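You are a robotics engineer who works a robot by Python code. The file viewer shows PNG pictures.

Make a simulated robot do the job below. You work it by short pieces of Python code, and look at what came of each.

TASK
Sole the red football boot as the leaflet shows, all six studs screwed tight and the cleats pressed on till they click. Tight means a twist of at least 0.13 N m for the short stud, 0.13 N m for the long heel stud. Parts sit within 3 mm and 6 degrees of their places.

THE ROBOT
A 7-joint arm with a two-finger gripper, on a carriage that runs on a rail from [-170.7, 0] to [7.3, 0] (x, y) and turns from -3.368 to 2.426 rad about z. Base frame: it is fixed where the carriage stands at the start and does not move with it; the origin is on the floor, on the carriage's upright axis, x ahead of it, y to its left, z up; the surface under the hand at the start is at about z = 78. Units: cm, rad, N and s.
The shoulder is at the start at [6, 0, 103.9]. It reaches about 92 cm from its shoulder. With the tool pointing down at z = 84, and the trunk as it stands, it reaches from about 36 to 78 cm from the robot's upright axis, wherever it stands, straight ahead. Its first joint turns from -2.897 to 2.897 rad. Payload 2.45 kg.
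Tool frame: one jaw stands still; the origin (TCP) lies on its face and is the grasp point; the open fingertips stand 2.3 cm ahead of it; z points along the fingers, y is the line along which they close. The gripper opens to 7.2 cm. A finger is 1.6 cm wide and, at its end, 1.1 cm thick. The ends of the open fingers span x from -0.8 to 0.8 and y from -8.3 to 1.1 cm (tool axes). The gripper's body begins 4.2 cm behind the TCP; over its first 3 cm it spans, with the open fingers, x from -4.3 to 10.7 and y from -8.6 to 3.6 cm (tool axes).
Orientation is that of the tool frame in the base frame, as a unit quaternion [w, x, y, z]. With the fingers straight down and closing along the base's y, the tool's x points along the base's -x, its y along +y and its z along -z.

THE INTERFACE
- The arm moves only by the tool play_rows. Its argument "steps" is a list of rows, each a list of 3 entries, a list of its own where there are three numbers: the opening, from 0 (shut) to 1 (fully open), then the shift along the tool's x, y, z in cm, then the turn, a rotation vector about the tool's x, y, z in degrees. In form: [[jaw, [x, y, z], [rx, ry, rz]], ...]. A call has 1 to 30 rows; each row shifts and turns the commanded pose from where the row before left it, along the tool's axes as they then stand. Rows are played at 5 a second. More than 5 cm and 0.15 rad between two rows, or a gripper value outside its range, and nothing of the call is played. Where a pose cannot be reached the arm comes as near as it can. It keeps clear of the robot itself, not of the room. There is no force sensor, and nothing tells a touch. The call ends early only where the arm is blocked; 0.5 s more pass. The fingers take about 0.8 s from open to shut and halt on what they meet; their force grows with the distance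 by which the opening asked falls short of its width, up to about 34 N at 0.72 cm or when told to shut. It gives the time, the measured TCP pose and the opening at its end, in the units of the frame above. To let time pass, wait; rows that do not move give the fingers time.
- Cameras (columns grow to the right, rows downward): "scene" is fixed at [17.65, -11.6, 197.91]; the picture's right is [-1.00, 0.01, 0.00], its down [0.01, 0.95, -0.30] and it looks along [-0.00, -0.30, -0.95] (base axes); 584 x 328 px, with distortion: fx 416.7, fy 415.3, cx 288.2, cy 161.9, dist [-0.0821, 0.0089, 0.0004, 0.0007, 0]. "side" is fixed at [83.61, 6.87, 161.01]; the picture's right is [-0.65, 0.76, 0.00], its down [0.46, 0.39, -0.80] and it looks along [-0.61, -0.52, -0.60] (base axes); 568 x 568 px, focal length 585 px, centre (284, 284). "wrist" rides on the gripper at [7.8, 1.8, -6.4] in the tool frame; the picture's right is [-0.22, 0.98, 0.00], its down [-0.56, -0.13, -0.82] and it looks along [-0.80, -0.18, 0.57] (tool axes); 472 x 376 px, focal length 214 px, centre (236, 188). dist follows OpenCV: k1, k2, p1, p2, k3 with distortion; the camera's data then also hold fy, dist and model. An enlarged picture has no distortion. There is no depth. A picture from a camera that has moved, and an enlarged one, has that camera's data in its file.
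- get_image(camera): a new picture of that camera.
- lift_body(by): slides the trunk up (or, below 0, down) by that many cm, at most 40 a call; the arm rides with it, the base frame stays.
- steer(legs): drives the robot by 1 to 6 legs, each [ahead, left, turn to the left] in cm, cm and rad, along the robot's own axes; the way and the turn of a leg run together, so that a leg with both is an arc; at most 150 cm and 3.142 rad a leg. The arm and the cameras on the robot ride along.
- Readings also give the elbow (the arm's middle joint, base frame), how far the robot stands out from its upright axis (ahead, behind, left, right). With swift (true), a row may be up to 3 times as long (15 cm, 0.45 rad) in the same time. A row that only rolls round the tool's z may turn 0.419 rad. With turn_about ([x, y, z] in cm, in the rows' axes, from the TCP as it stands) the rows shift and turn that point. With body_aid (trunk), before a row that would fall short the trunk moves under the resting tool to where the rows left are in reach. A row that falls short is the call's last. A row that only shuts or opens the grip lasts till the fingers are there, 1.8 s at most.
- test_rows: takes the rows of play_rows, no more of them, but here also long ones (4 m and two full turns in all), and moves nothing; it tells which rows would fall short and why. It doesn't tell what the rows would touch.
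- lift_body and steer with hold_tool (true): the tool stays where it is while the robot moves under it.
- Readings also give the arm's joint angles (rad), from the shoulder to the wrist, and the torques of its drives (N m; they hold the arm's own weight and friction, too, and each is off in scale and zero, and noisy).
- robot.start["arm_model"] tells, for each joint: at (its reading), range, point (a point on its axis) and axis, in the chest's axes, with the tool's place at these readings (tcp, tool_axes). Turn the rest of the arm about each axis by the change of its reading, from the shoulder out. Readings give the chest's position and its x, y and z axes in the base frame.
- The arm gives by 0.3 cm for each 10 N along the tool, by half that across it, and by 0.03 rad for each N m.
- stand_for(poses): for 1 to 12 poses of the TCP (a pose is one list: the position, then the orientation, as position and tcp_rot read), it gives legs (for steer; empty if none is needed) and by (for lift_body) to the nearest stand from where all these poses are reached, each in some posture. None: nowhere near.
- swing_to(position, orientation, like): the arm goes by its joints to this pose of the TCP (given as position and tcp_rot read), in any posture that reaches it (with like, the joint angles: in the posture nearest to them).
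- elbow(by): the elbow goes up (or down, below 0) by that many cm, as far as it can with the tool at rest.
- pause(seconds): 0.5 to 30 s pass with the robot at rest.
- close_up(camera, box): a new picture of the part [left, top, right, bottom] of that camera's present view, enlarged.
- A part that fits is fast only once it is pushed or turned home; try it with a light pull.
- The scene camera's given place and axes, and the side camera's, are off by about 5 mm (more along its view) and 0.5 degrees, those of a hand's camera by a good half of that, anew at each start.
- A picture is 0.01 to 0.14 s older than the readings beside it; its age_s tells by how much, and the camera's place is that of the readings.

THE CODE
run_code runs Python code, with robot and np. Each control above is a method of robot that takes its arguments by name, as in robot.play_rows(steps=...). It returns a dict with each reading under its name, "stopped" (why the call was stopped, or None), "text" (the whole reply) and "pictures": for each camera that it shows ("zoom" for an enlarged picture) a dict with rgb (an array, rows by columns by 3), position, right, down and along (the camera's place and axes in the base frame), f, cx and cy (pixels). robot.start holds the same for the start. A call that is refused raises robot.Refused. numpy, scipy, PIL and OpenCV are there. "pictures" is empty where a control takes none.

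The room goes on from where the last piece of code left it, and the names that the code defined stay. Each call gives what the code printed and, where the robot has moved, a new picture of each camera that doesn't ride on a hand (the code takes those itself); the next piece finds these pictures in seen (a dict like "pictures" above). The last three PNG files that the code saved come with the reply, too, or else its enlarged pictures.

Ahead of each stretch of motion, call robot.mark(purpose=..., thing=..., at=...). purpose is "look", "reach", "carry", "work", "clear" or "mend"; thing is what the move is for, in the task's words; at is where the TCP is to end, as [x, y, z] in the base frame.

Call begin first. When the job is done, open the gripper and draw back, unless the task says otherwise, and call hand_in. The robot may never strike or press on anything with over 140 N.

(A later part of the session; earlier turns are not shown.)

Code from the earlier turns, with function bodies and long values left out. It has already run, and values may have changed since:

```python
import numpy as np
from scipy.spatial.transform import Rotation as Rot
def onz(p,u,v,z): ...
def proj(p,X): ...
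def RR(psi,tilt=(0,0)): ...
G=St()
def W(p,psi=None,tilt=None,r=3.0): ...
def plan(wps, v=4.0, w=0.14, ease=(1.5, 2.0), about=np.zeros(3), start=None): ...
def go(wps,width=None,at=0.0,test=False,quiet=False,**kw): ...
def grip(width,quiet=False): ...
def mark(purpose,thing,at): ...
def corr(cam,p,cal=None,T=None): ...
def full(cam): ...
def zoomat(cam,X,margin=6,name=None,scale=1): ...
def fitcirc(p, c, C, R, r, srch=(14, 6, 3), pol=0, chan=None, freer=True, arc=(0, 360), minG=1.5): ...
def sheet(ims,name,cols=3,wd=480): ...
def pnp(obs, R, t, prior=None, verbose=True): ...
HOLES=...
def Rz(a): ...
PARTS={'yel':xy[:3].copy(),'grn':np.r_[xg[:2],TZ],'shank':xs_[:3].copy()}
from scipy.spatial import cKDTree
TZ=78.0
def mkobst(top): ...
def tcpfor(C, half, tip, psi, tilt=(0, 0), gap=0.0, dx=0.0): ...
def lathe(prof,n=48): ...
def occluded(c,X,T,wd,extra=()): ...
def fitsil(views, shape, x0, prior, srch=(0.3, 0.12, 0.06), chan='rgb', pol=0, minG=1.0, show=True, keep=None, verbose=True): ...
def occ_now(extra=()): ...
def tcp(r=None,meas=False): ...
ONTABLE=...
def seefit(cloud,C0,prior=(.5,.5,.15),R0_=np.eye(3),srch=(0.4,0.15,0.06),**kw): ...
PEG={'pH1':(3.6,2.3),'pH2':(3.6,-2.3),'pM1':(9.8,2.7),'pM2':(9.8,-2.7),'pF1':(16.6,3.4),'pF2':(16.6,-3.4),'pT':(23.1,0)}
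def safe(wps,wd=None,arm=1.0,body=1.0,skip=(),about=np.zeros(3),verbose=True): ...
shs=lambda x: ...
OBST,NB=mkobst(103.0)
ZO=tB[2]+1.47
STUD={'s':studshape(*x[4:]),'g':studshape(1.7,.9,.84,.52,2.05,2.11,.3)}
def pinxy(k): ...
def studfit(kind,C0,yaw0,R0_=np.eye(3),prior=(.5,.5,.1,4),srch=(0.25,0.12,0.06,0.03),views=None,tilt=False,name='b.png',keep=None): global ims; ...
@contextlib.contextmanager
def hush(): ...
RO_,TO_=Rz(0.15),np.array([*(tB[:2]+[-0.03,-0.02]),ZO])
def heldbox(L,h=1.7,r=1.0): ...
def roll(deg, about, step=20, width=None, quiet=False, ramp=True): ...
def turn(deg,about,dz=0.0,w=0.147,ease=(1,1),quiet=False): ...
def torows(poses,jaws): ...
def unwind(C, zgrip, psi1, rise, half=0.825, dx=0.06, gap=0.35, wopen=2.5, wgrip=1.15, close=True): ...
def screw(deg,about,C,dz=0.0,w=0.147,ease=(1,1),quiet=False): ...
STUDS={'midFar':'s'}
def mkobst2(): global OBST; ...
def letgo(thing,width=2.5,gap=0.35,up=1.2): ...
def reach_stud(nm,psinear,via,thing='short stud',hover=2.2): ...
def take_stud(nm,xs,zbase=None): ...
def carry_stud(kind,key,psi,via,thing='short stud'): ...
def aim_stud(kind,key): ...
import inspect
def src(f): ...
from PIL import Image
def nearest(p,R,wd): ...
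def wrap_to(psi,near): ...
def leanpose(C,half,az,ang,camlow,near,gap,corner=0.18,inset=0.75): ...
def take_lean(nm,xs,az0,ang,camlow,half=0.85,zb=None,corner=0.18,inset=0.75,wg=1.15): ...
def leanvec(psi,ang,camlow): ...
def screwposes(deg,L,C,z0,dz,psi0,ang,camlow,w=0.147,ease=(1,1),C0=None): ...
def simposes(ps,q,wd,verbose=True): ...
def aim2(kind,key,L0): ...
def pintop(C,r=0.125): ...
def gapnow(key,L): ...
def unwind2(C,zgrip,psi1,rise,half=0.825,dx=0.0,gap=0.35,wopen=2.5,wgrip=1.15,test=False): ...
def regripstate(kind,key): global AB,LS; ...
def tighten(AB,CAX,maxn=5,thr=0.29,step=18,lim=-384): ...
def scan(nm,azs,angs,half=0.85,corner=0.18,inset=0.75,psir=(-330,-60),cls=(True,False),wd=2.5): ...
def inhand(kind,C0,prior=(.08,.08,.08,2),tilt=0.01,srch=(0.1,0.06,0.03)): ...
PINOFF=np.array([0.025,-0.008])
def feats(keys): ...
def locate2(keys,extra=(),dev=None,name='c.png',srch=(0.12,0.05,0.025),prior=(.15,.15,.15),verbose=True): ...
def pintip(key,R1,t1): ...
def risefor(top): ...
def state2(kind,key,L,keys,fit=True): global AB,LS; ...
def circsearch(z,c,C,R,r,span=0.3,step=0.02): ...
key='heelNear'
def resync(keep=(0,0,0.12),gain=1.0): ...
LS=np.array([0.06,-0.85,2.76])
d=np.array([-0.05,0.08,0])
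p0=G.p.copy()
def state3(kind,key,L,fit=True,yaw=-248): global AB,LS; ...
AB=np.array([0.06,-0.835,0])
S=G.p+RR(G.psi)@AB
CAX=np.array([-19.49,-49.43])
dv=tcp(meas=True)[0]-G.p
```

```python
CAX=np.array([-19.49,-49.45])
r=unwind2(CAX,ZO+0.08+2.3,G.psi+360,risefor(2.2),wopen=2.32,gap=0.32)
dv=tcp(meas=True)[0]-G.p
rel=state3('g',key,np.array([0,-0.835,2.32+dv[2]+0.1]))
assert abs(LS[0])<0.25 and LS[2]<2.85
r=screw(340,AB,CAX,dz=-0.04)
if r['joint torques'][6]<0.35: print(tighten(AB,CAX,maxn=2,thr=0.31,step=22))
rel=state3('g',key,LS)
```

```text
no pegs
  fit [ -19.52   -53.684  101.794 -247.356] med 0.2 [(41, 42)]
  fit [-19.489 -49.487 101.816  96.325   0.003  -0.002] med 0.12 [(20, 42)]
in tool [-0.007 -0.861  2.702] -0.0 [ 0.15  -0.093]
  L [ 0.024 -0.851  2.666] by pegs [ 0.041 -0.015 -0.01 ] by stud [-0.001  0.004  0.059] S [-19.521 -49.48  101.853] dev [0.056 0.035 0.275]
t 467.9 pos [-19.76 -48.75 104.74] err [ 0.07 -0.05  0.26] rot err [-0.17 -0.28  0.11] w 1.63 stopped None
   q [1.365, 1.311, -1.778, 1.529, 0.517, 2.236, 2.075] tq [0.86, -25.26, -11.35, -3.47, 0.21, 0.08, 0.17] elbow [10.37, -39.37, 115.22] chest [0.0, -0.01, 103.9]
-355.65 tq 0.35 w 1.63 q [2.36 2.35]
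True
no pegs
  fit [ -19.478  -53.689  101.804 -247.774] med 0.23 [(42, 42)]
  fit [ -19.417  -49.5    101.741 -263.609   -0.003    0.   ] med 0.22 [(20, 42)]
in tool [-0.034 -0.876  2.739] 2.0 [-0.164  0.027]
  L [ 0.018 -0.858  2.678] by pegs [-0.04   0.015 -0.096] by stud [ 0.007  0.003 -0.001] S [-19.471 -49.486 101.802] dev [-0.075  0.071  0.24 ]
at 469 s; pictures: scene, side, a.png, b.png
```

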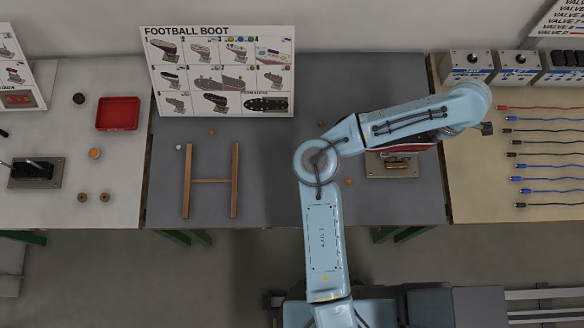

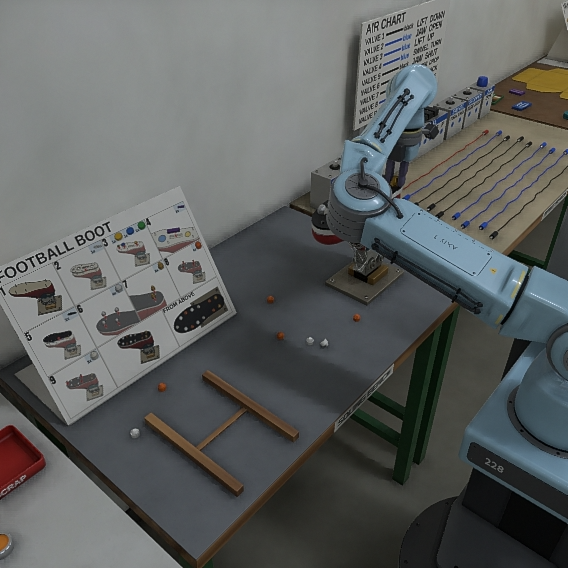

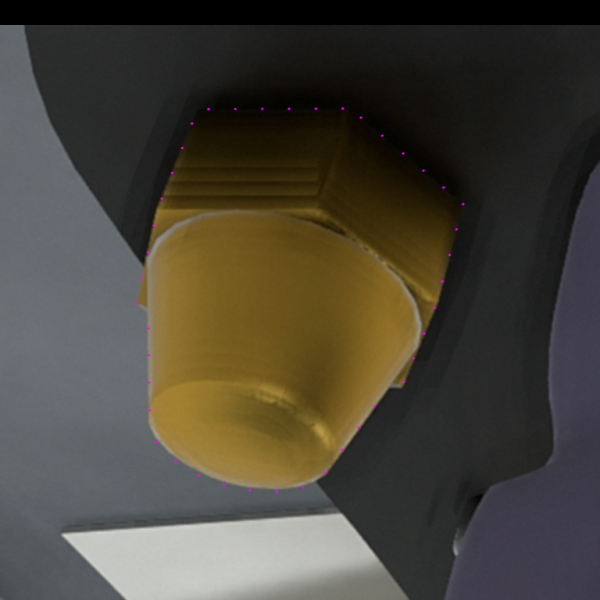

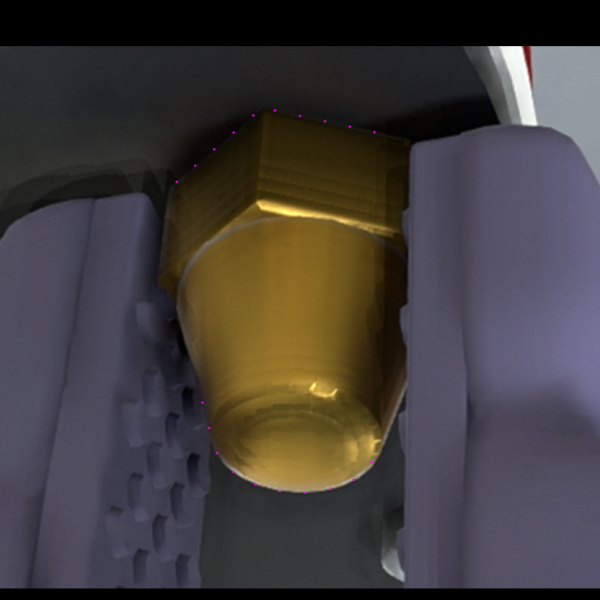

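```python
letgo('long heel stud',width=2.32,gap=0.32,up=2.4)
STUDS[key]='g'; mkobst2()
z=robot.close_up(camera='scene',box=[195,55,300,120])['pictures']['zoom']; Image.fromarray(z['rgb']).resize((1168,int(1168*z['rgb'].shape[0]/z['rgb'].shape[1]))).save('a.png')
z=robot.close_up(camera='scene',box=[145,80,215,120])['pictures']['zoom']; Image.fromarray(z['rgb']).resize((1168,int(1168*z['rgb'].shape[0]/z['rgb'].shape[1]))).save('b.png')
z=robot.close_up(camera='side',box=[140,240,240,350])['pictures']['zoom']; Image.fromarray(z['rgb']).resize((900,int(900*z['rgb'].shape[0]/z['rgb'].shape[1]))).save('c.png')
print({k:np.round(v,2) for k,v in PARTS.items() if k[0] in 'ow'}); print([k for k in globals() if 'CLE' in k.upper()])
```

```text
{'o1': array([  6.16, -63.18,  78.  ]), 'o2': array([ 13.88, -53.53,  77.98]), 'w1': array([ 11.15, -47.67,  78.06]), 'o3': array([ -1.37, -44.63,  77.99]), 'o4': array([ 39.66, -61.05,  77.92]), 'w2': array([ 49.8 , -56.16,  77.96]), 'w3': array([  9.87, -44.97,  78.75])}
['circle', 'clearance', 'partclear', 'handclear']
at 470 s; pictures: scene, side, a.png, b.png, c.png
```

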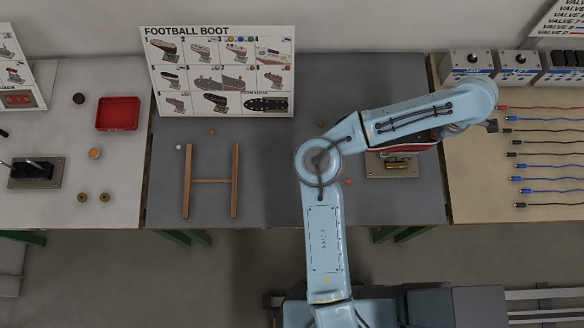

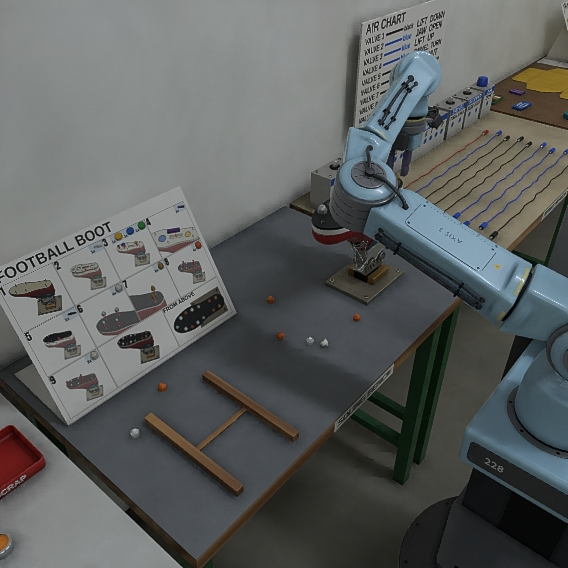

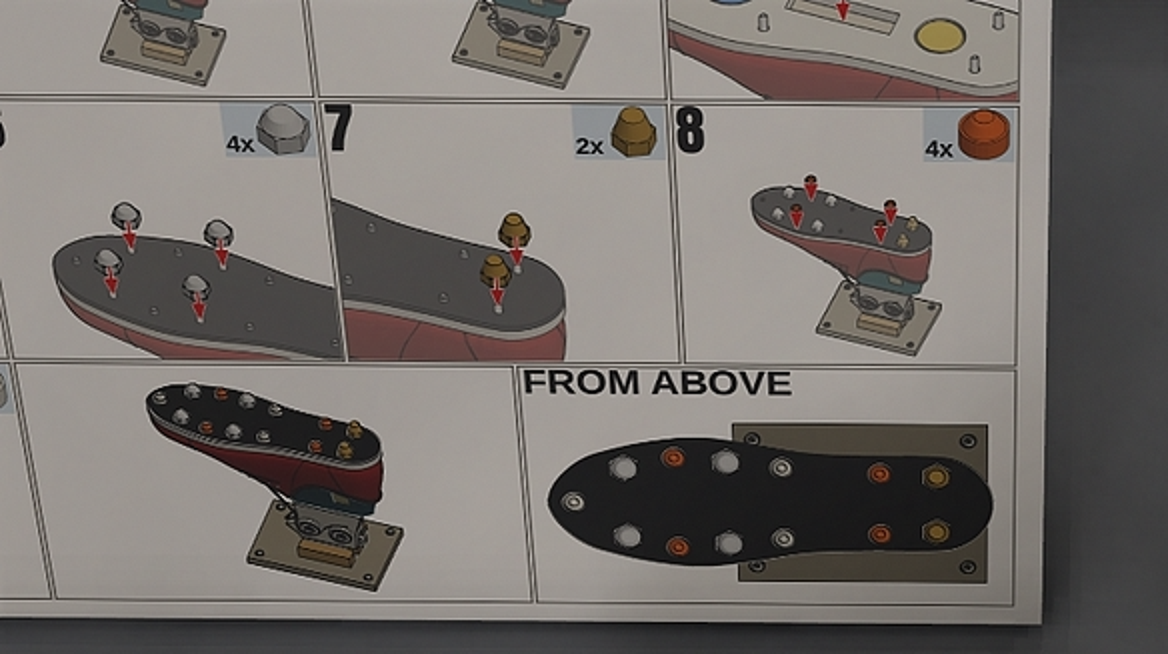

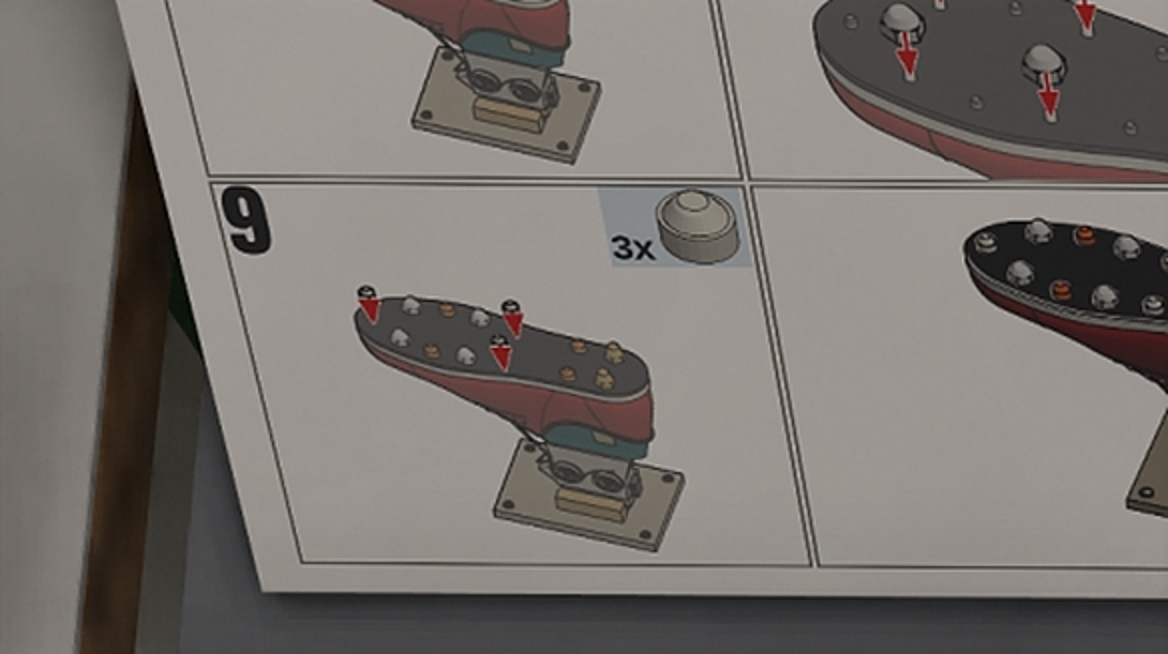

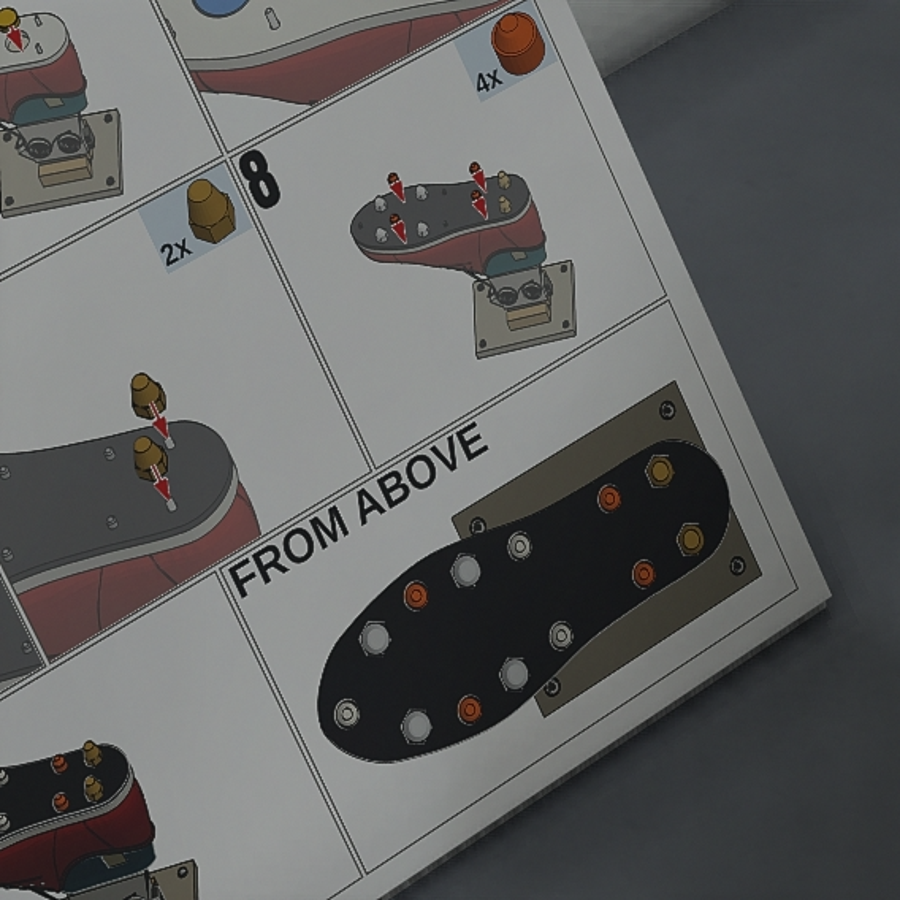

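```python
CLEAT=[lathe([(0.75,0),(0.75,0.8)]),lathe([(0.66,0.8),(0.3,1.4)])]
CLEATS={}
def pegxy(k): return (TO_+RO_@np.r_[PEG[k],0])[:2]
def mkobst2():
    global OBST
    T,nb=mkobst(ZO); P=[T.data]
    for k,kind in STUDS.items():
        h=1.62 if kind=='s' else 2.11
        P.append(lathe([(0.98,0.3),(0.98,0.6),(0.98,0.9),(0.7,(0.9+h)/2),(0.45,h),(0.1,h)],16)+np.r_[pinxy(k),ZO])
    for k in PEG:
        if k==SKIPPEG: continue
        P.append((lathe([(0.75,0.4),(0.75,0.8),(0.3,1.4)],12) if k in CLEATS else lathe([(0.28,0.45)],8))+np.r_[pegxy(k),ZO])
    for x in (RACKX if 'RACKX' in globals() else []):
        P.append(np.array([[x+dx,y,79.5] for dx in (-0.75,0,0.75) for y in np.arange(-58,-38,0.5)]))
    OBST=cKDTree(np.vstack(P))
SKIPPEG=None
c=corr('scene',robot.get_image(camera='scene')['pictures']['scene'])
for uv in [(190,144),(186,218),(236,144),(234,218)]: print(onz(c,*uv,79.5))
print({k:np.round(pegxy(k),2) for k in PEG})
```

```text
[ 46.09 -56.7   79.5 ]
[ 45.905 -33.956  79.5  ]
[ 32.068 -56.505  79.5  ]
[ 32.072 -33.839  79.5  ]
{'pH1': array([-15.93, -49.21]), 'pH2': array([-15.92, -53.81]), 'pM1': array([ -9.73, -48.8 ]), 'pM2': array([ -9.72, -54.2 ]), 'pF1': array([ -2.93, -48.08]), 'pF2': array([ -2.92, -54.88]), 'pT': array([  3.57, -51.46])}
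at 470 s; pictures: none, as the robot has not moved
```

```python
RACKX=[46.0,32.1]
s_=inspect.getsource(mkobst2).replace("np.arange(-58,-38,0.5)","np.arange(-56.8,-33.8,0.5)"); exec(s_); mkobst2()
nm='o2'; C=PARTS[nm]*[1,1,0]+[0,0,TZ]; psi=-190
pg=tcpfor(C,0.75,0.2,psi,gap=0.3); pre=pg+[0,0,2.0]
wps=[W(G.p+[2,0,1.8],G.psi+8,r=2),W([14.5,-53,108.5],G.psi+0.65*(psi-G.psi),r=8),W(pre+[1.2,0,8],psi-6,r=4),W(pre,psi,(0,0))]
print(len(plan(wps,v=3.8,w=0.147))); safe(wps+[W(pg)],2.3,skip=[nm])
mark('reach','orange cleat',pg); go(wps,width=2.3,v=3.8,w=0.147,ease=(1.5,3))
dv=tcp(meas=True)[0]-G.p; print(dv)
z=zoomat('wrist',(np.vstack(CLEAT)+C-dv)[::3],25); Image.fromarray(z['rgb']).resize((944,752)).save('a.png')
ims=[]; x=seefit(CLEAT,C-dv,prior=(.3,.3,.1),srch=(0.25,0.12,0.06,0.03)); sheet(ims,'b.png',cols=1,wd=700)
```

```text
23
  n 42 {'fore': (4.0, 41), 'wrist': (3.4, 40), 'flange': (4.8, 41), 'body': (5.3, 30), 'fing': (1.4, 0)} q [ 0.78  1.35 -1.15  1.66  0.98  1.35  0.59] lim [1.52 0.71 0.72 0.9  1.88 0.51 0.69]
   parts {}
t 475.4 pos [ 13.75 -54.69  82.65] err [ 0.05 -0.13  0.15] rot err [ 0.11 -0.01 -0.33] w 2.33 stopped None
   q [0.773, 1.318, -1.183, 1.656, 0.937, 1.389, 0.593] tq [0.45, -25.09, -9.72, -3.6, -0.12, -0.05, 0.13] elbow [32.03, -30.12, 112.39] chest [-0.06, 0.02, 103.89]
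[ 0.059 -0.143  0.259]
  fit [ 13.842 -53.4    77.686] med 0.18 [(40, 40)]
at 475 s; pictures: scene, side, a.png, b.png
```

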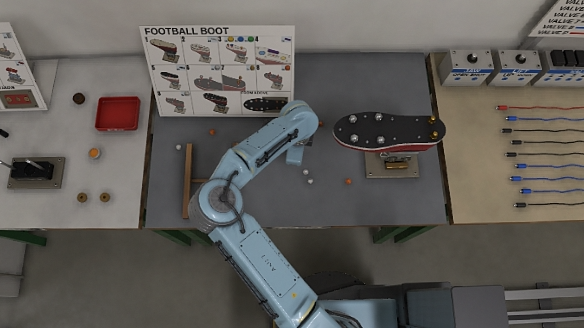

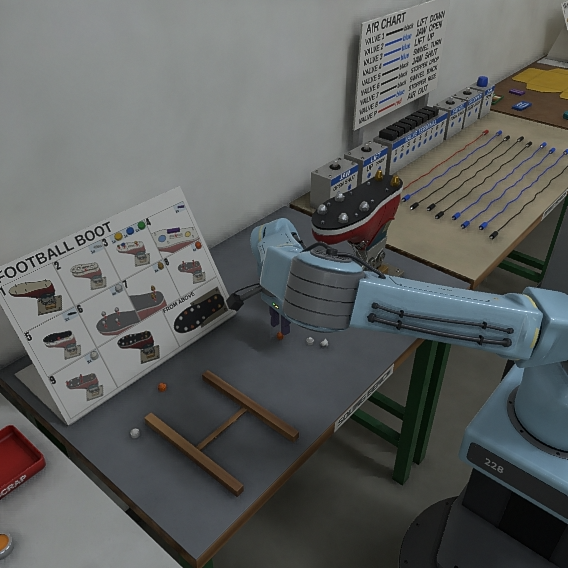

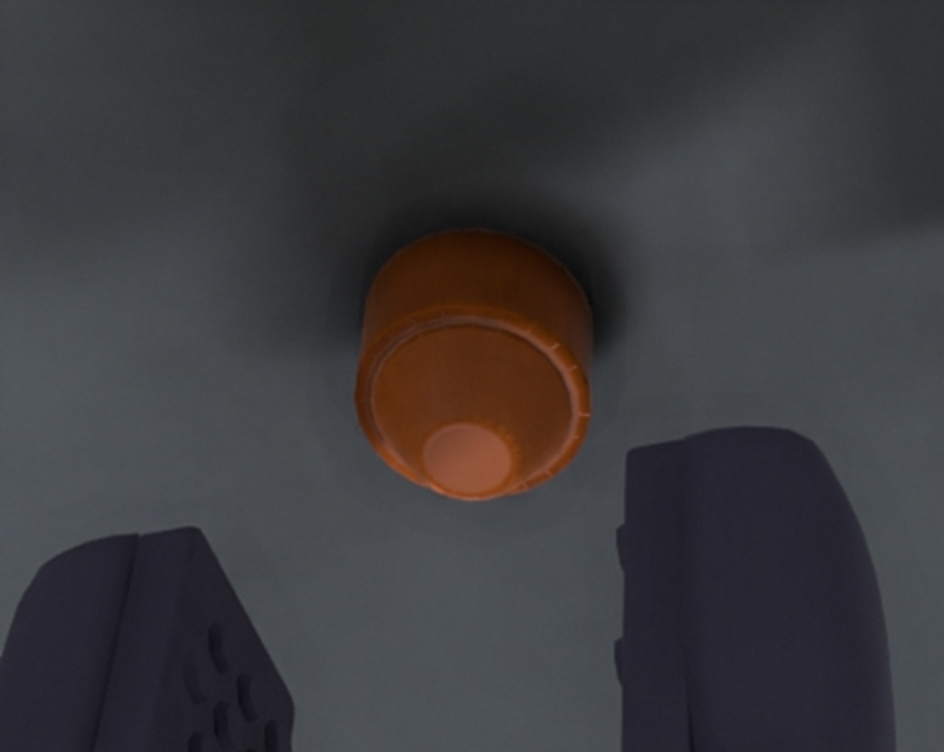

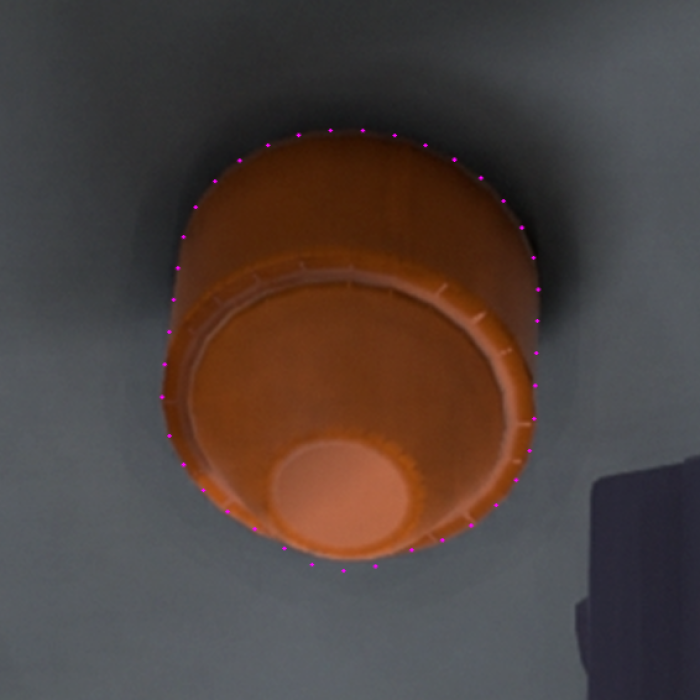

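```python
c=corr('wrist',z); C1=x[:3]
for zz in (1.25,1.3,1.35,1.4):
    f=fitcirc(z,c,C1+[0,0,zz],np.eye(3),0.27,[8,4,3],0,freer=True,minG=0.5); print(zz,f[0]-C1,f[1:])
for zz in (0.75,0.8,0.85,0.9):
    f=fitcirc(z,c,C1+[0,0,zz],np.eye(3),0.64,[6,4,3],0,freer=True,minG=0.5); print(zz,f[0]-C1,f[1:])
def cle(h,r,hc=0.78): return [lathe([(0.75,0.02),(0.75,hc),(0.7,hc+0.06)]),lathe([(0.64,hc+0.06),(r+0.04,h-0.04),(r,h)])]
ims=[]; y=fitsil([(z,c,occ_now())],lambda y:[a+y[:3] for a in cle(y[3],0.27,y[4])],[*C1,1.35,0.78],[.2,.2,.1,.1,.1],srch=(0.06,0.03,0.02)); sheet(ims,'b.png',cols=1,wd=700)
```

```text
1.25 [-0.029  0.03   1.25 ] (np.float64(0.27418707388838826), 0.16307712565286475, 48)
1.3 [0.007 0.008 1.3  ] (np.float64(0.2727728908968962), 0.17954263702910334, 48)
1.35 [ 0.044 -0.014  1.35 ] (np.float64(0.27142023596835996), 0.17859724569363306, 48)
1.4 [ 0.043 -0.018  1.4  ] (np.float64(0.29888737962337586), 0.8379701448018277, 48)
0.75 [-0.039  0.033  0.75 ] (np.float64(0.6448465054683346), 0.2574273861154129, 48)
0.8 [-0.003  0.012  0.8  ] (np.float64(0.6416843148797389), 0.25415509766642413, 48)
0.85 [ 0.032 -0.01   0.85 ] (np.float64(0.6386024951792362), 0.25998556970734527, 48)
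0.9 [ 0.039 -0.037  0.9  ] (np.float64(0.6532609975374464), 0.5454312951219484, 48)
  fit [ 13.839 -53.396  77.691   1.362   0.793] med 0.11 [(40, 40)]
at 475 s; pictures: b.png
```

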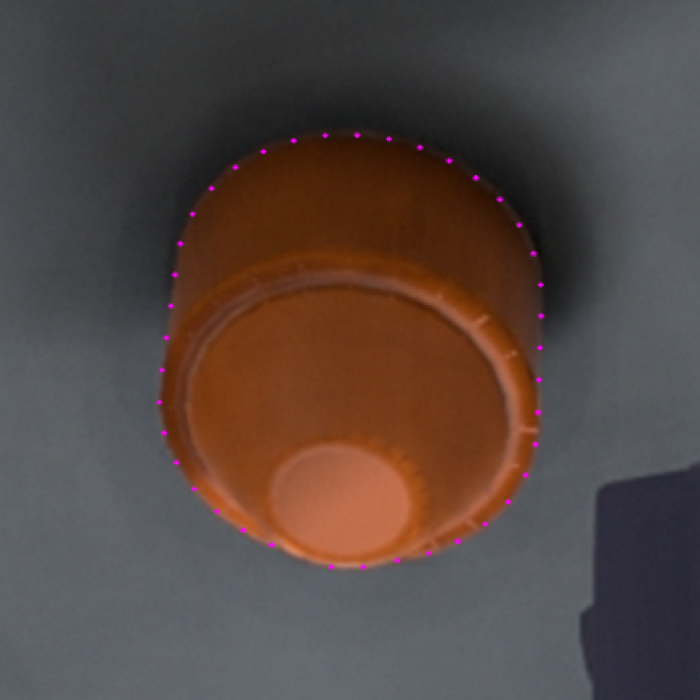

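```python
CLEAT=[lathe([(0.75,0.0),(0.75,0.77),(0.71,0.81)]),lathe([(0.64,0.81),(0.33,1.29),(0.28,1.32)])]
def cleatfit(C0,prior=(.3,.3,.1),srch=(0.2,0.1,0.05,0.03),tilt=False,name='b.png',R0_=np.eye(3),minG=0.6,keep=None):
    global ims
    ims=[]; z=zoomat('wrist',(np.vstack(CLEAT)@R0_.T+C0)[::3],25); vs=[(z,corr('wrist',z),occ_now())]
    if tilt: x=fitsil(vs,lambda x:[a@(Rot.from_rotvec([x[3],x[4],0]).as_matrix()@R0_).T+x[:3] for a in CLEAT],[*C0,0,0],[*prior,tilt,tilt],srch=srch,minG=minG,keep=keep)
    else: x=fitsil(vs,lambda x:[a@R0_.T+x[:3] for a in CLEAT],C0,prior,srch=srch,minG=minG,keep=keep)
    if name: sheet(ims,name,cols=1,wd=600)
    return x
def take_cleat(nm,C,ang=0,camlow=True,corner=0.2,inset=0.78,wg=0.85):
    az=G.psi+180 if camlow else G.psi
    tgt,psi,tl=leanpose(C,0.75,az,ang,camlow,G.psi,0.1,corner,inset)
    wps=[W(tgt-RR(psi,tl)[:,2]*1.0,psi,tl,r=0.5),W(tgt,psi,tl)]; safe(wps,verbose=False,body=0.8)
    go(wps,v=1.0,quiet=True); r=grip(wg); ONTABLE.pop(nm)
def cleat_inhand(C0,tilt=0.02,srch=(0.12,0.06,0.03),yy=-0.725):
    p,R=tcp(); L=R.T@(C0-p); L[1]=yy; x=cleatfit(p+R@L,prior=(.1,.1,.1),tilt=tilt,srch=srch); L=R.T@(x[:3]-p); print('in tool',L,np.degrees(x[3:])); return L,x
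x=cleatfit(C1); Cs=x[:3].copy()
take_cleat(nm,Cs+[0,0,0.03]); LS,x=cleat_inhand(Cs); print(tcp(meas=True)[0]-G.p)
```

```text
fit [ 13.857 -53.407  77.731] med 0.2 [(40, 40)]
t 477.5 pos [ 13.62 -54.32  80.51] err [-0.09 -0.08  0.25] rot err [ 0.11 -0.01 -0.33] w 1.36 stopped None
   q [0.775, 1.351, -1.159, 1.667, 0.988, 1.358, 0.586] tq [0.57, -25.13, -9.46, -2.91, -0.15, -0.01, 0.09] elbow [32.1, -30.35, 111.41] chest [-0.06, 0.02, 103.88]
  fit [ 13.786 -53.488  77.628   0.003   0.001] med 0.2 [(15, 40)]
in tool [-0.06  -0.753  2.634] [0.197 0.063]
[-0.051 -0.041  0.247]
at 478 s; pictures: scene, side, b.png
```

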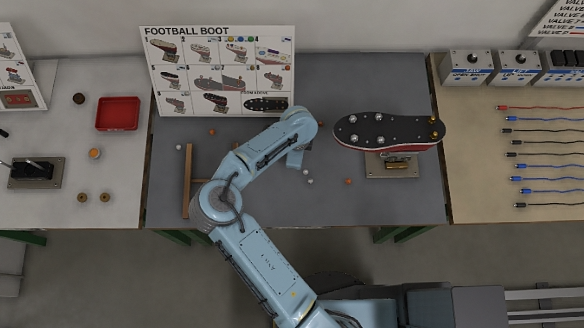

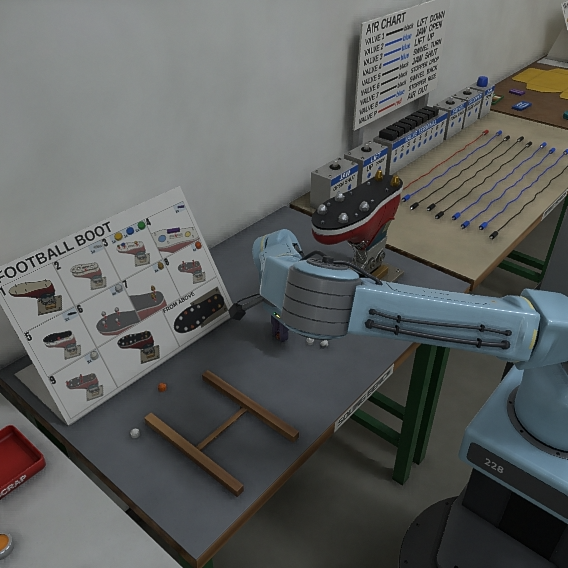

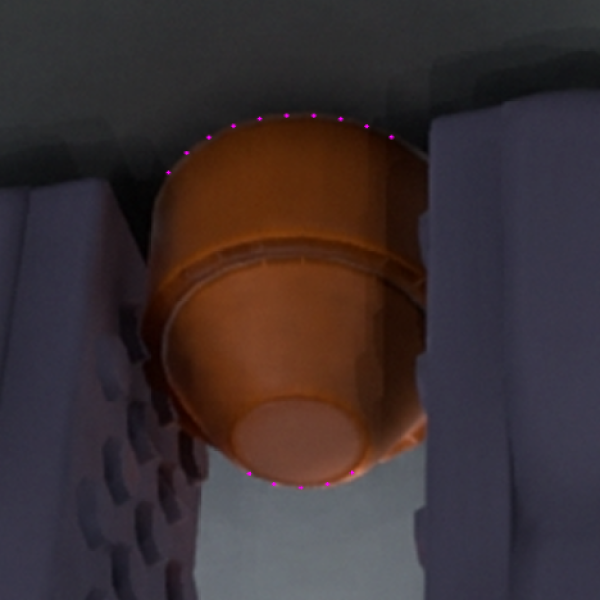

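```python
CAM=np.array([7.8,1.8,-6.4])
def alongray(L,y=-0.712): return CAM+(L-CAM)*(y-CAM[1])/(L[1]-CAM[1])
LS=alongray(LS); print(LS)
key='pF1'; SKIPPEG=key; mkobst2()
p1=-182; ph=np.r_[pegxy(key),ZO+1.6]-RR(p1)@LS-[0,0,0.1]; pg=G.p.copy()
w2=[W(pg+[0.3,0,4],r=2),W([14,-51,108.5],p1,r=7),W(ph+[1.0,0,1.9],p1,r=2),W(ph,p1,(0,0))]
q=safe(w2); print(len(plan(w2,v=3.8,w=0.147,ease=(2,3))))
mark('carry','orange cleat',ph-[0,0,1.6]); go(w2,v=3.6,w=0.147,ease=(2,3.5))
Image.fromarray(robot.get_image(camera='wrist')['pictures']['wrist']['rgb']).resize((944,752)).save('a.png')
p,R=tcp(); L1,x=cleat_inhand(p+R@LS,yy=LS[1]); print(alongray(L1))
def pegtop(k,R1,t1): return t1+R1@np.r_[PEG[k],0.5]
R1,t1=locate2(['pF1','pF2','pM1','pM2','pT'],heldbox(LS,1.3,0.75)); xp=pegtop(key,R1,t1); print(xp,p+R@LS-xp)
```

```text
[ 0.068 -0.712  2.487]
  n 30 {'fore': (4.0, 0), 'wrist': (3.5, 0), 'flange': (4.8, 0), 'body': (4.8, 11), 'fing': (1.6, 29)} q [ 0.96  0.81 -1.32  1.73  0.38  1.52  0.26] lim [1.9  0.73 1.19 0.84 1.9  1.23 2.41]
   parts {}
15
t 480.8 pos [ -3.03 -48.72 106.37] err [-0.    0.07  0.24] rot err [-0.12 -0.11 -0.29] w 1.36 stopped None
   q [0.962, 0.812, -1.325, 1.724, 0.379, 1.532, 0.257] tq [-0.06, -19.2, -7.77, -7.03, -0.11, -0.09, 0.11] elbow [20.07, -26.83, 131.19] chest [-0.06, 0.02, 103.93]
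  fit [ -2.938 -48.114 103.617   0.008  -0.003] med 0.13 [(16, 41)]
in tool [ 0.055 -0.684  2.507] [ 0.464 -0.155]
[-0.034 -0.712  2.609]
  pF1 [0.03  0.068 0.   ] 0.178 0.39 45
  pF2 [0.016 0.048 0.   ] 0.177 0.52 48
  feats ['pF1', 'pF2'] res [0.2 0.2] shift [ 0.093  0.015 -0.261] [-0.04 -0.   -0.05]
[ -2.838 -48.064 102.375] [-0.086 -0.022  1.262]
at 481 s; pictures: scene, side, a.png, b.png, c.png
```

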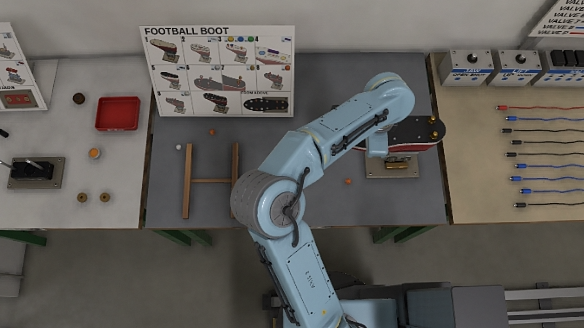

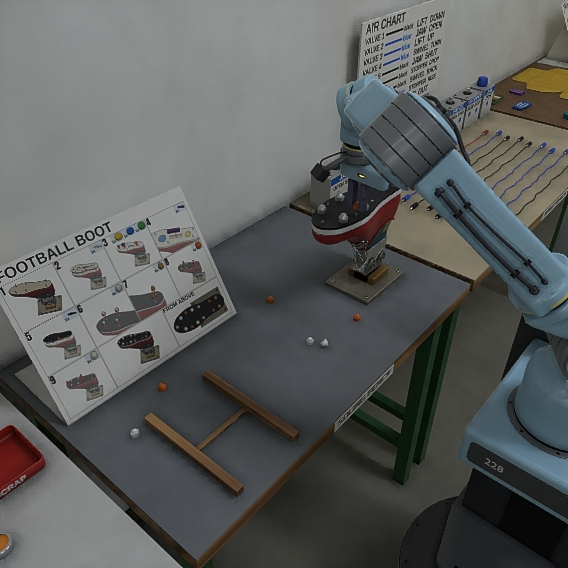

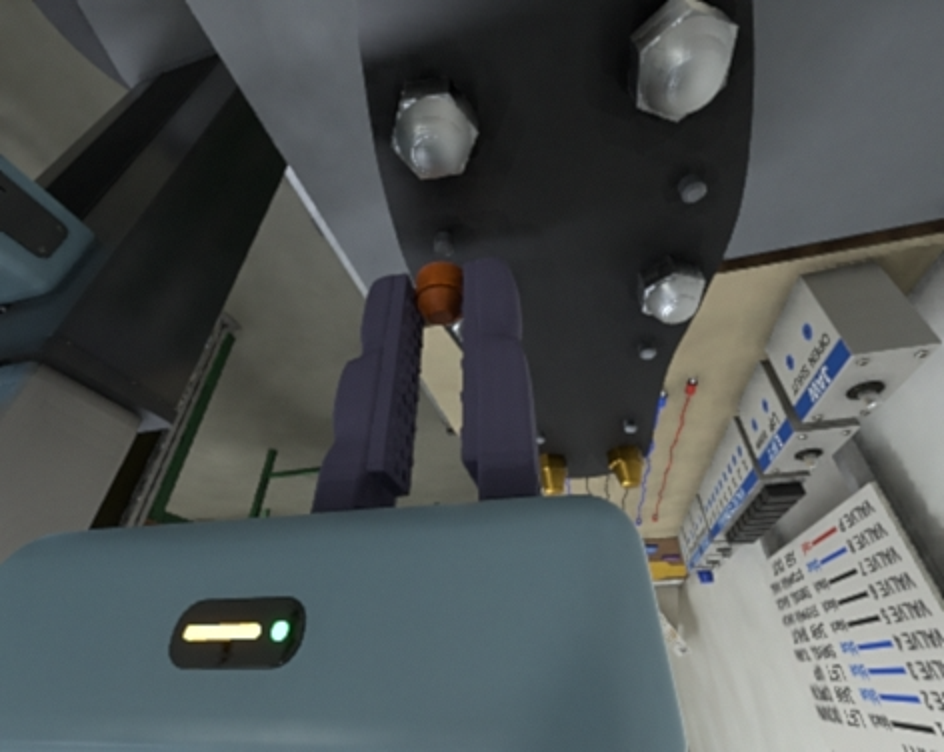

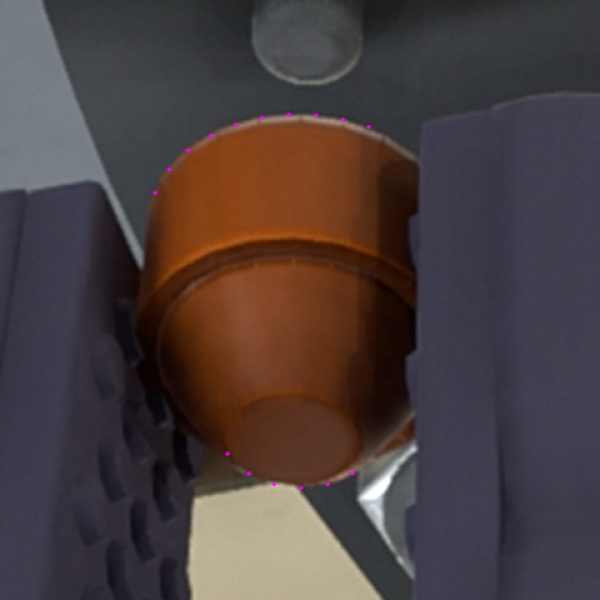

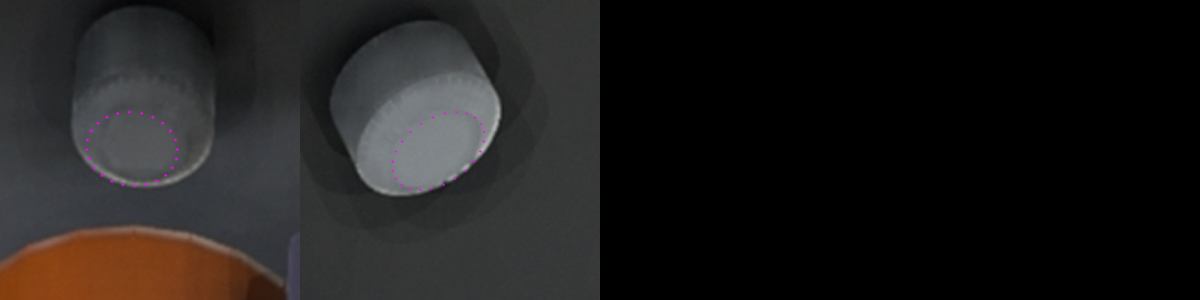

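```python
PEGC=[lathe([(0.284,0.0),(0.284,0.40),(0.18,0.5)],32)]
SYAW={'toeFar':-272.,'toeNear':-246.2,'midNear':-262.2,'heelFar':-247.8,'heelNear':-263.6,'midFar':None}
def featmodel(k):
    if k in STUDS: return [a@Rz(SYAW[k] or 0).T for a in STUD[STUDS[k]]],np.r_[np.array(HOLES[k])+PINOFF,0]
    return (CLEAT if k in CLEATS else PEGC),np.r_[PEG[k],0]
def locate3(extra=(),dev=None,name='c.png',skip=(),maxd=16.5,verbose=True,srch=(0.16,0.08,0.04,0.025),fityaw=False):
    global ims
    dev=tcp(meas=True)[0]-G.p if dev is None else np.array(dev); T=tcp(); wd=G.last['width']; fc=full('wrist'); ob={}; ims=[]; ds={}
    for k in list(STUDS)+list(PEG):
        if k in skip: continue
        cl,X=featmodel(k); C=TO_-dev+RO_@X; P=np.vstack(cl)+C; uv=proj(fc,P); M=(P.min(0)+P.max(0))/2
        if (C-fc['position'])@fc['along']<2 or np.linalg.norm(C-fc['position'])>maxd or uv.min()<2 or uv[:,0].max()>470 or uv[:,1].max()>374: continue
        if occluded(fc,P[::5],T,wd,extra).mean()>0.3: continue
        if k in STUDS and SYAW[k] is None and not fityaw: continue
        z=zoomat('wrist',P[::3],14); c=corr('wrist',z); vs=[(z,c,occ_now(extra))]
        keep=(lambda Xs,x,c_:Xs[:,2]>x[2]+0.06) if (k in PEG and k not in CLEATS) else None
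        try:
            if k in STUDS:
                best=None
                for y0 in ([0] if SYAW[k] is not None else range(0,60,10)):
                    with hush(): x=fitsil(vs,lambda x:[a@Rz(x[3]).T+x[:3] for a in cl],[*C,y0],[.1,.1,.03,4],srch=srch,minG=0.6,show=SYAW[k] is not None)
                    if SYAW[k] is None: print('  yaw try',k,y0,np.round(x-[*C,0],2))
                if verbose and abs(x[3])>1: print('   yaw',k,round(x[3],1))
            else:
                with hush(): x=fitsil(vs,lambda x:[a+x[:3] for a in cl],C,[.1,.1,.02],srch=srch,minG=0.5,keep=keep)
        except Exception as e: print('  fail',k,e); continue
        m=M-C; ob[k]=(c,X+m,proj(c,x[:3]+m)[0],1.0); ds[k]=np.round(onz(c,*proj(c,x[:3]+m)[0],M[2])-M,3)[:2]
    if name and ims: sheet(ims,name,cols=4,wd=300)
    if verbose: print('  ',ds)
    cen=np.mean([v[1] for v in ob.values()],0)
    R1,t1=pnp([(c,X-cen,uv,s) for c,X,uv,s in ob.values()],RO_,TO_-dev+RO_@cen,prior=np.array([.15,.15,.12,.003,.003,.003]),verbose=False); t1=t1-R1@cen
    print('  feats',list(ob),'res',np.round([np.linalg.norm(proj(c,t1+R1@X)[0]-uv) for c,X,uv,s in ob.values()],1),'shift',t1+R1@cen-TO_-RO_@cen,'dev',np.round(dev,2))
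    return R1,t1
LS=np.array([0.055,-0.686,2.505])
R1,t1=locate3(heldbox(LS,1.3,0.75),fityaw=True); xp=pegtop(key,R1,t1); print(xp,p+R@LS-xp)
```

```text
yaw try midFar 0 [-0.05  0.02 -0.09  9.24]
  yaw try midFar 10 [-0.14 -0.01 -0.16 20.46]
  yaw try midFar 20 [-0.03  0.04 -0.07 28.19]
  yaw try midFar 30 [-0.01  0.04 -0.05 28.91]
  yaw try midFar 40 [-0.01  0.04 -0.05 28.9 ]
  yaw try midFar 50 [ 0.02  0.01  0.   41.22]
   yaw midFar 41.2
   {'midFar': array([0.018, 0.011]), 'toeNear': array([0.029, 0.013]), 'pF1': array([0.037, 0.025]), 'pF2': array([0.034, 0.064])}
  feats ['midFar', 'toeNear', 'pF1', 'pF2'] res [3.1 0.6 0.5 2.3] shift [ 0.055 -0.015 -0.324] dev [-0.05  0.05  0.29]
[ -2.876 -48.093 102.313] [-0.062 -0.018  1.306]
at 481 s; pictures: c.png
```

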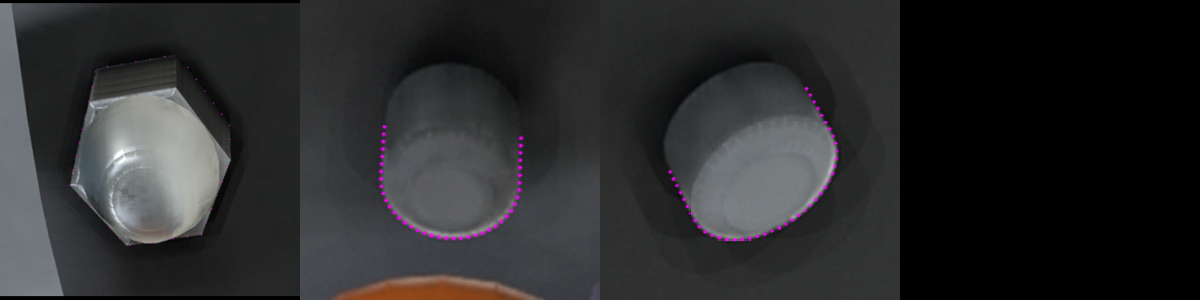

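```python
SYAW['midFar']=28.9
R1,t1=locate3(heldbox(LS,1.3,0.75)); xp=pegtop(key,R1,t1); p,R=tcp(); S=p+R@LS; print(xp,S-xp)
d=xp-S; assert np.abs(d[:2]).max()<0.2
p0=G.p.copy(); dxy=np.r_[d[:2]*0.8,0]
wps=[W(p0+dxy+[0,0,d[2]+0.3],r=0.2),W(p0+dxy+[0,0,d[2]-0.5-0.05])]; safe(wps,verbose=False)
go(wps,v=0.5)
def cleatstate(key,fit=True):
    global LS
    p,R=tcp(); R1,t1=locate3(heldbox(LS,1.3,0.75),skip=[key],verbose=False); L=LS
    if fit: L,x=cleat_inhand(p+R@LS,yy=LS[1],srch=(0.1,0.05,0.03))
    rel=p+R@L-pegtop(key,R1,t1)+[0,0,0.5]; print('  cleat-seat',rel,' (old L)',p+R@LS-pegtop(key,R1,t1)+[0,0,0.5],'tq',G.last['joint torques']); return rel,L
rel,L1=cleatstate(key)
```

```text
{'midFar': array([0.05 , 0.065]), 'toeNear': array([0.029, 0.013]), 'pF1': array([0.037, 0.025]), 'pF2': array([0.034, 0.064])}
  feats ['midFar', 'toeNear', 'pF1', 'pF2'] res [0.1 0.6 0.5 0.3] shift [ 0.043 -0.008 -0.349] dev [-0.05  0.05  0.29]
[ -2.885 -48.087 102.292] [-0.053 -0.025  1.327]
t 482.3 pos [ -3.03 -48.68 104.68] err [-0.05  0.09  0.43] rot err [-0.23 -0.23 -0.29] w 1.36 stopped None
   q [0.967, 0.833, -1.309, 1.751, 0.424, 1.492, 0.251] tq [0.16, -18.74, -7.32, -5.91, -0.18, -0.14, 0.07] elbow [20.35, -27.22, 130.44] chest [-0.06, 0.03, 103.94]
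  feats ['midFar', 'toeFar', 'toeNear', 'pF2'] res [0.1 0.3 0.1 0.4] shift [ 0.084 -0.018 -0.494] dev [-0.09  0.04  0.45]
  fit [ -2.893 -48.089 101.744  -0.001  -0.001] med 0.06 [(16, 41)]
in tool [ 0.054 -0.694  2.501] [-0.034 -0.036]
  cleat-seat [-0.053  0.006  0.099]  (old L) [-0.052 -0.001  0.096] tq [0.16, -18.74, -7.32, -5.91, -0.18, -0.14, 0.07]
at 482 s; pictures: scene, side, c.png, b.png
```

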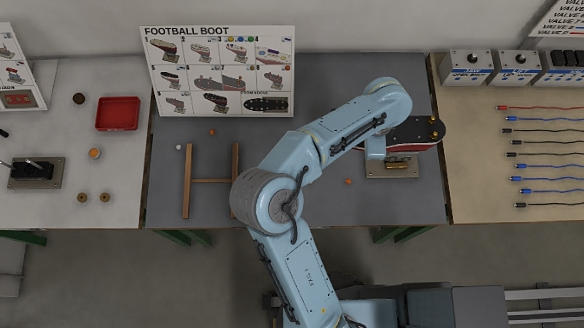

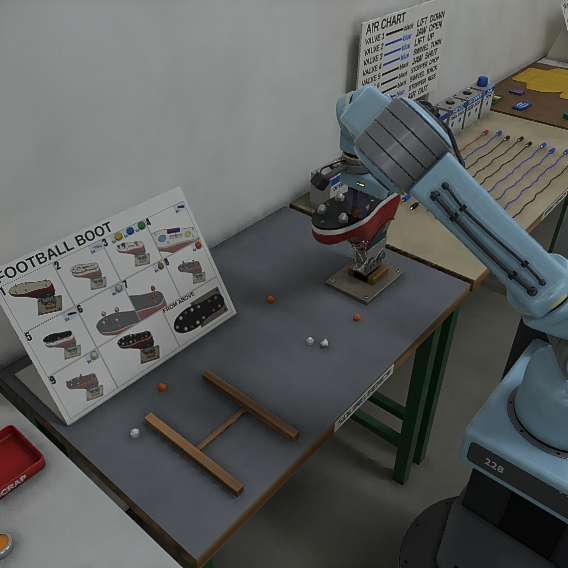

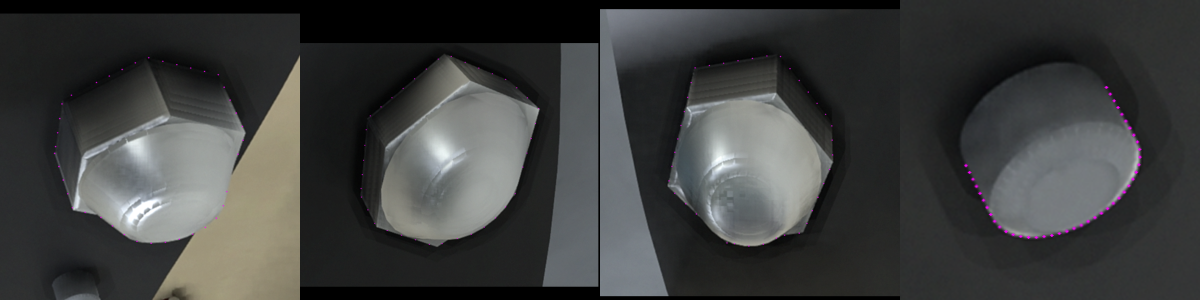

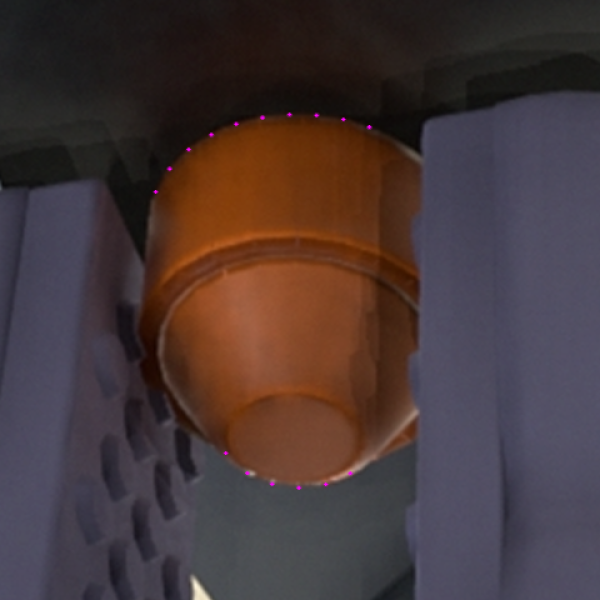

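```python
ptouch=G.p.copy()
mark('work','orange cleat',G.p-[0,0,0.1])
go([W(G.p+[0,0,-0.7])],v=0.25)
rel,L1=cleatstate(key)
```

```text
t 483.4 pos [ -2.97 -48.69 104.42] err [0.01 0.08 0.87] rot err [-0.23 -0.11 -0.41] w 1.35 stopped None
   q [0.967, 0.836, -1.306, 1.752, 0.429, 1.489, 0.251] tq [1.24, -13.89, -3.68, -3.04, -0.48, -0.13, 0.06] elbow [20.5, -27.1, 130.41] chest [-0.05, 0.07, 103.94]
  feats ['midFar', 'toeFar', 'toeNear', 'pF2'] res [0.2 0.3 0.2 0.5] shift [ 0.049 -0.012 -1.012] dev [-0.   -0.01  0.92]
  fit [ -2.911 -48.079 101.109   0.     -0.002] med 0.08 [(15, 41)]
in tool [ 0.037 -0.703  2.436] [ 0.008 -0.139]
  cleat-seat [-0.032  0.011 -0.019]  (old L) [-0.015 -0.007 -0.088] tq [1.24, -13.89, -3.68, -3.04, -0.48, -0.13, 0.06]
at 483 s; pictures: scene, side, c.png, b.png
```

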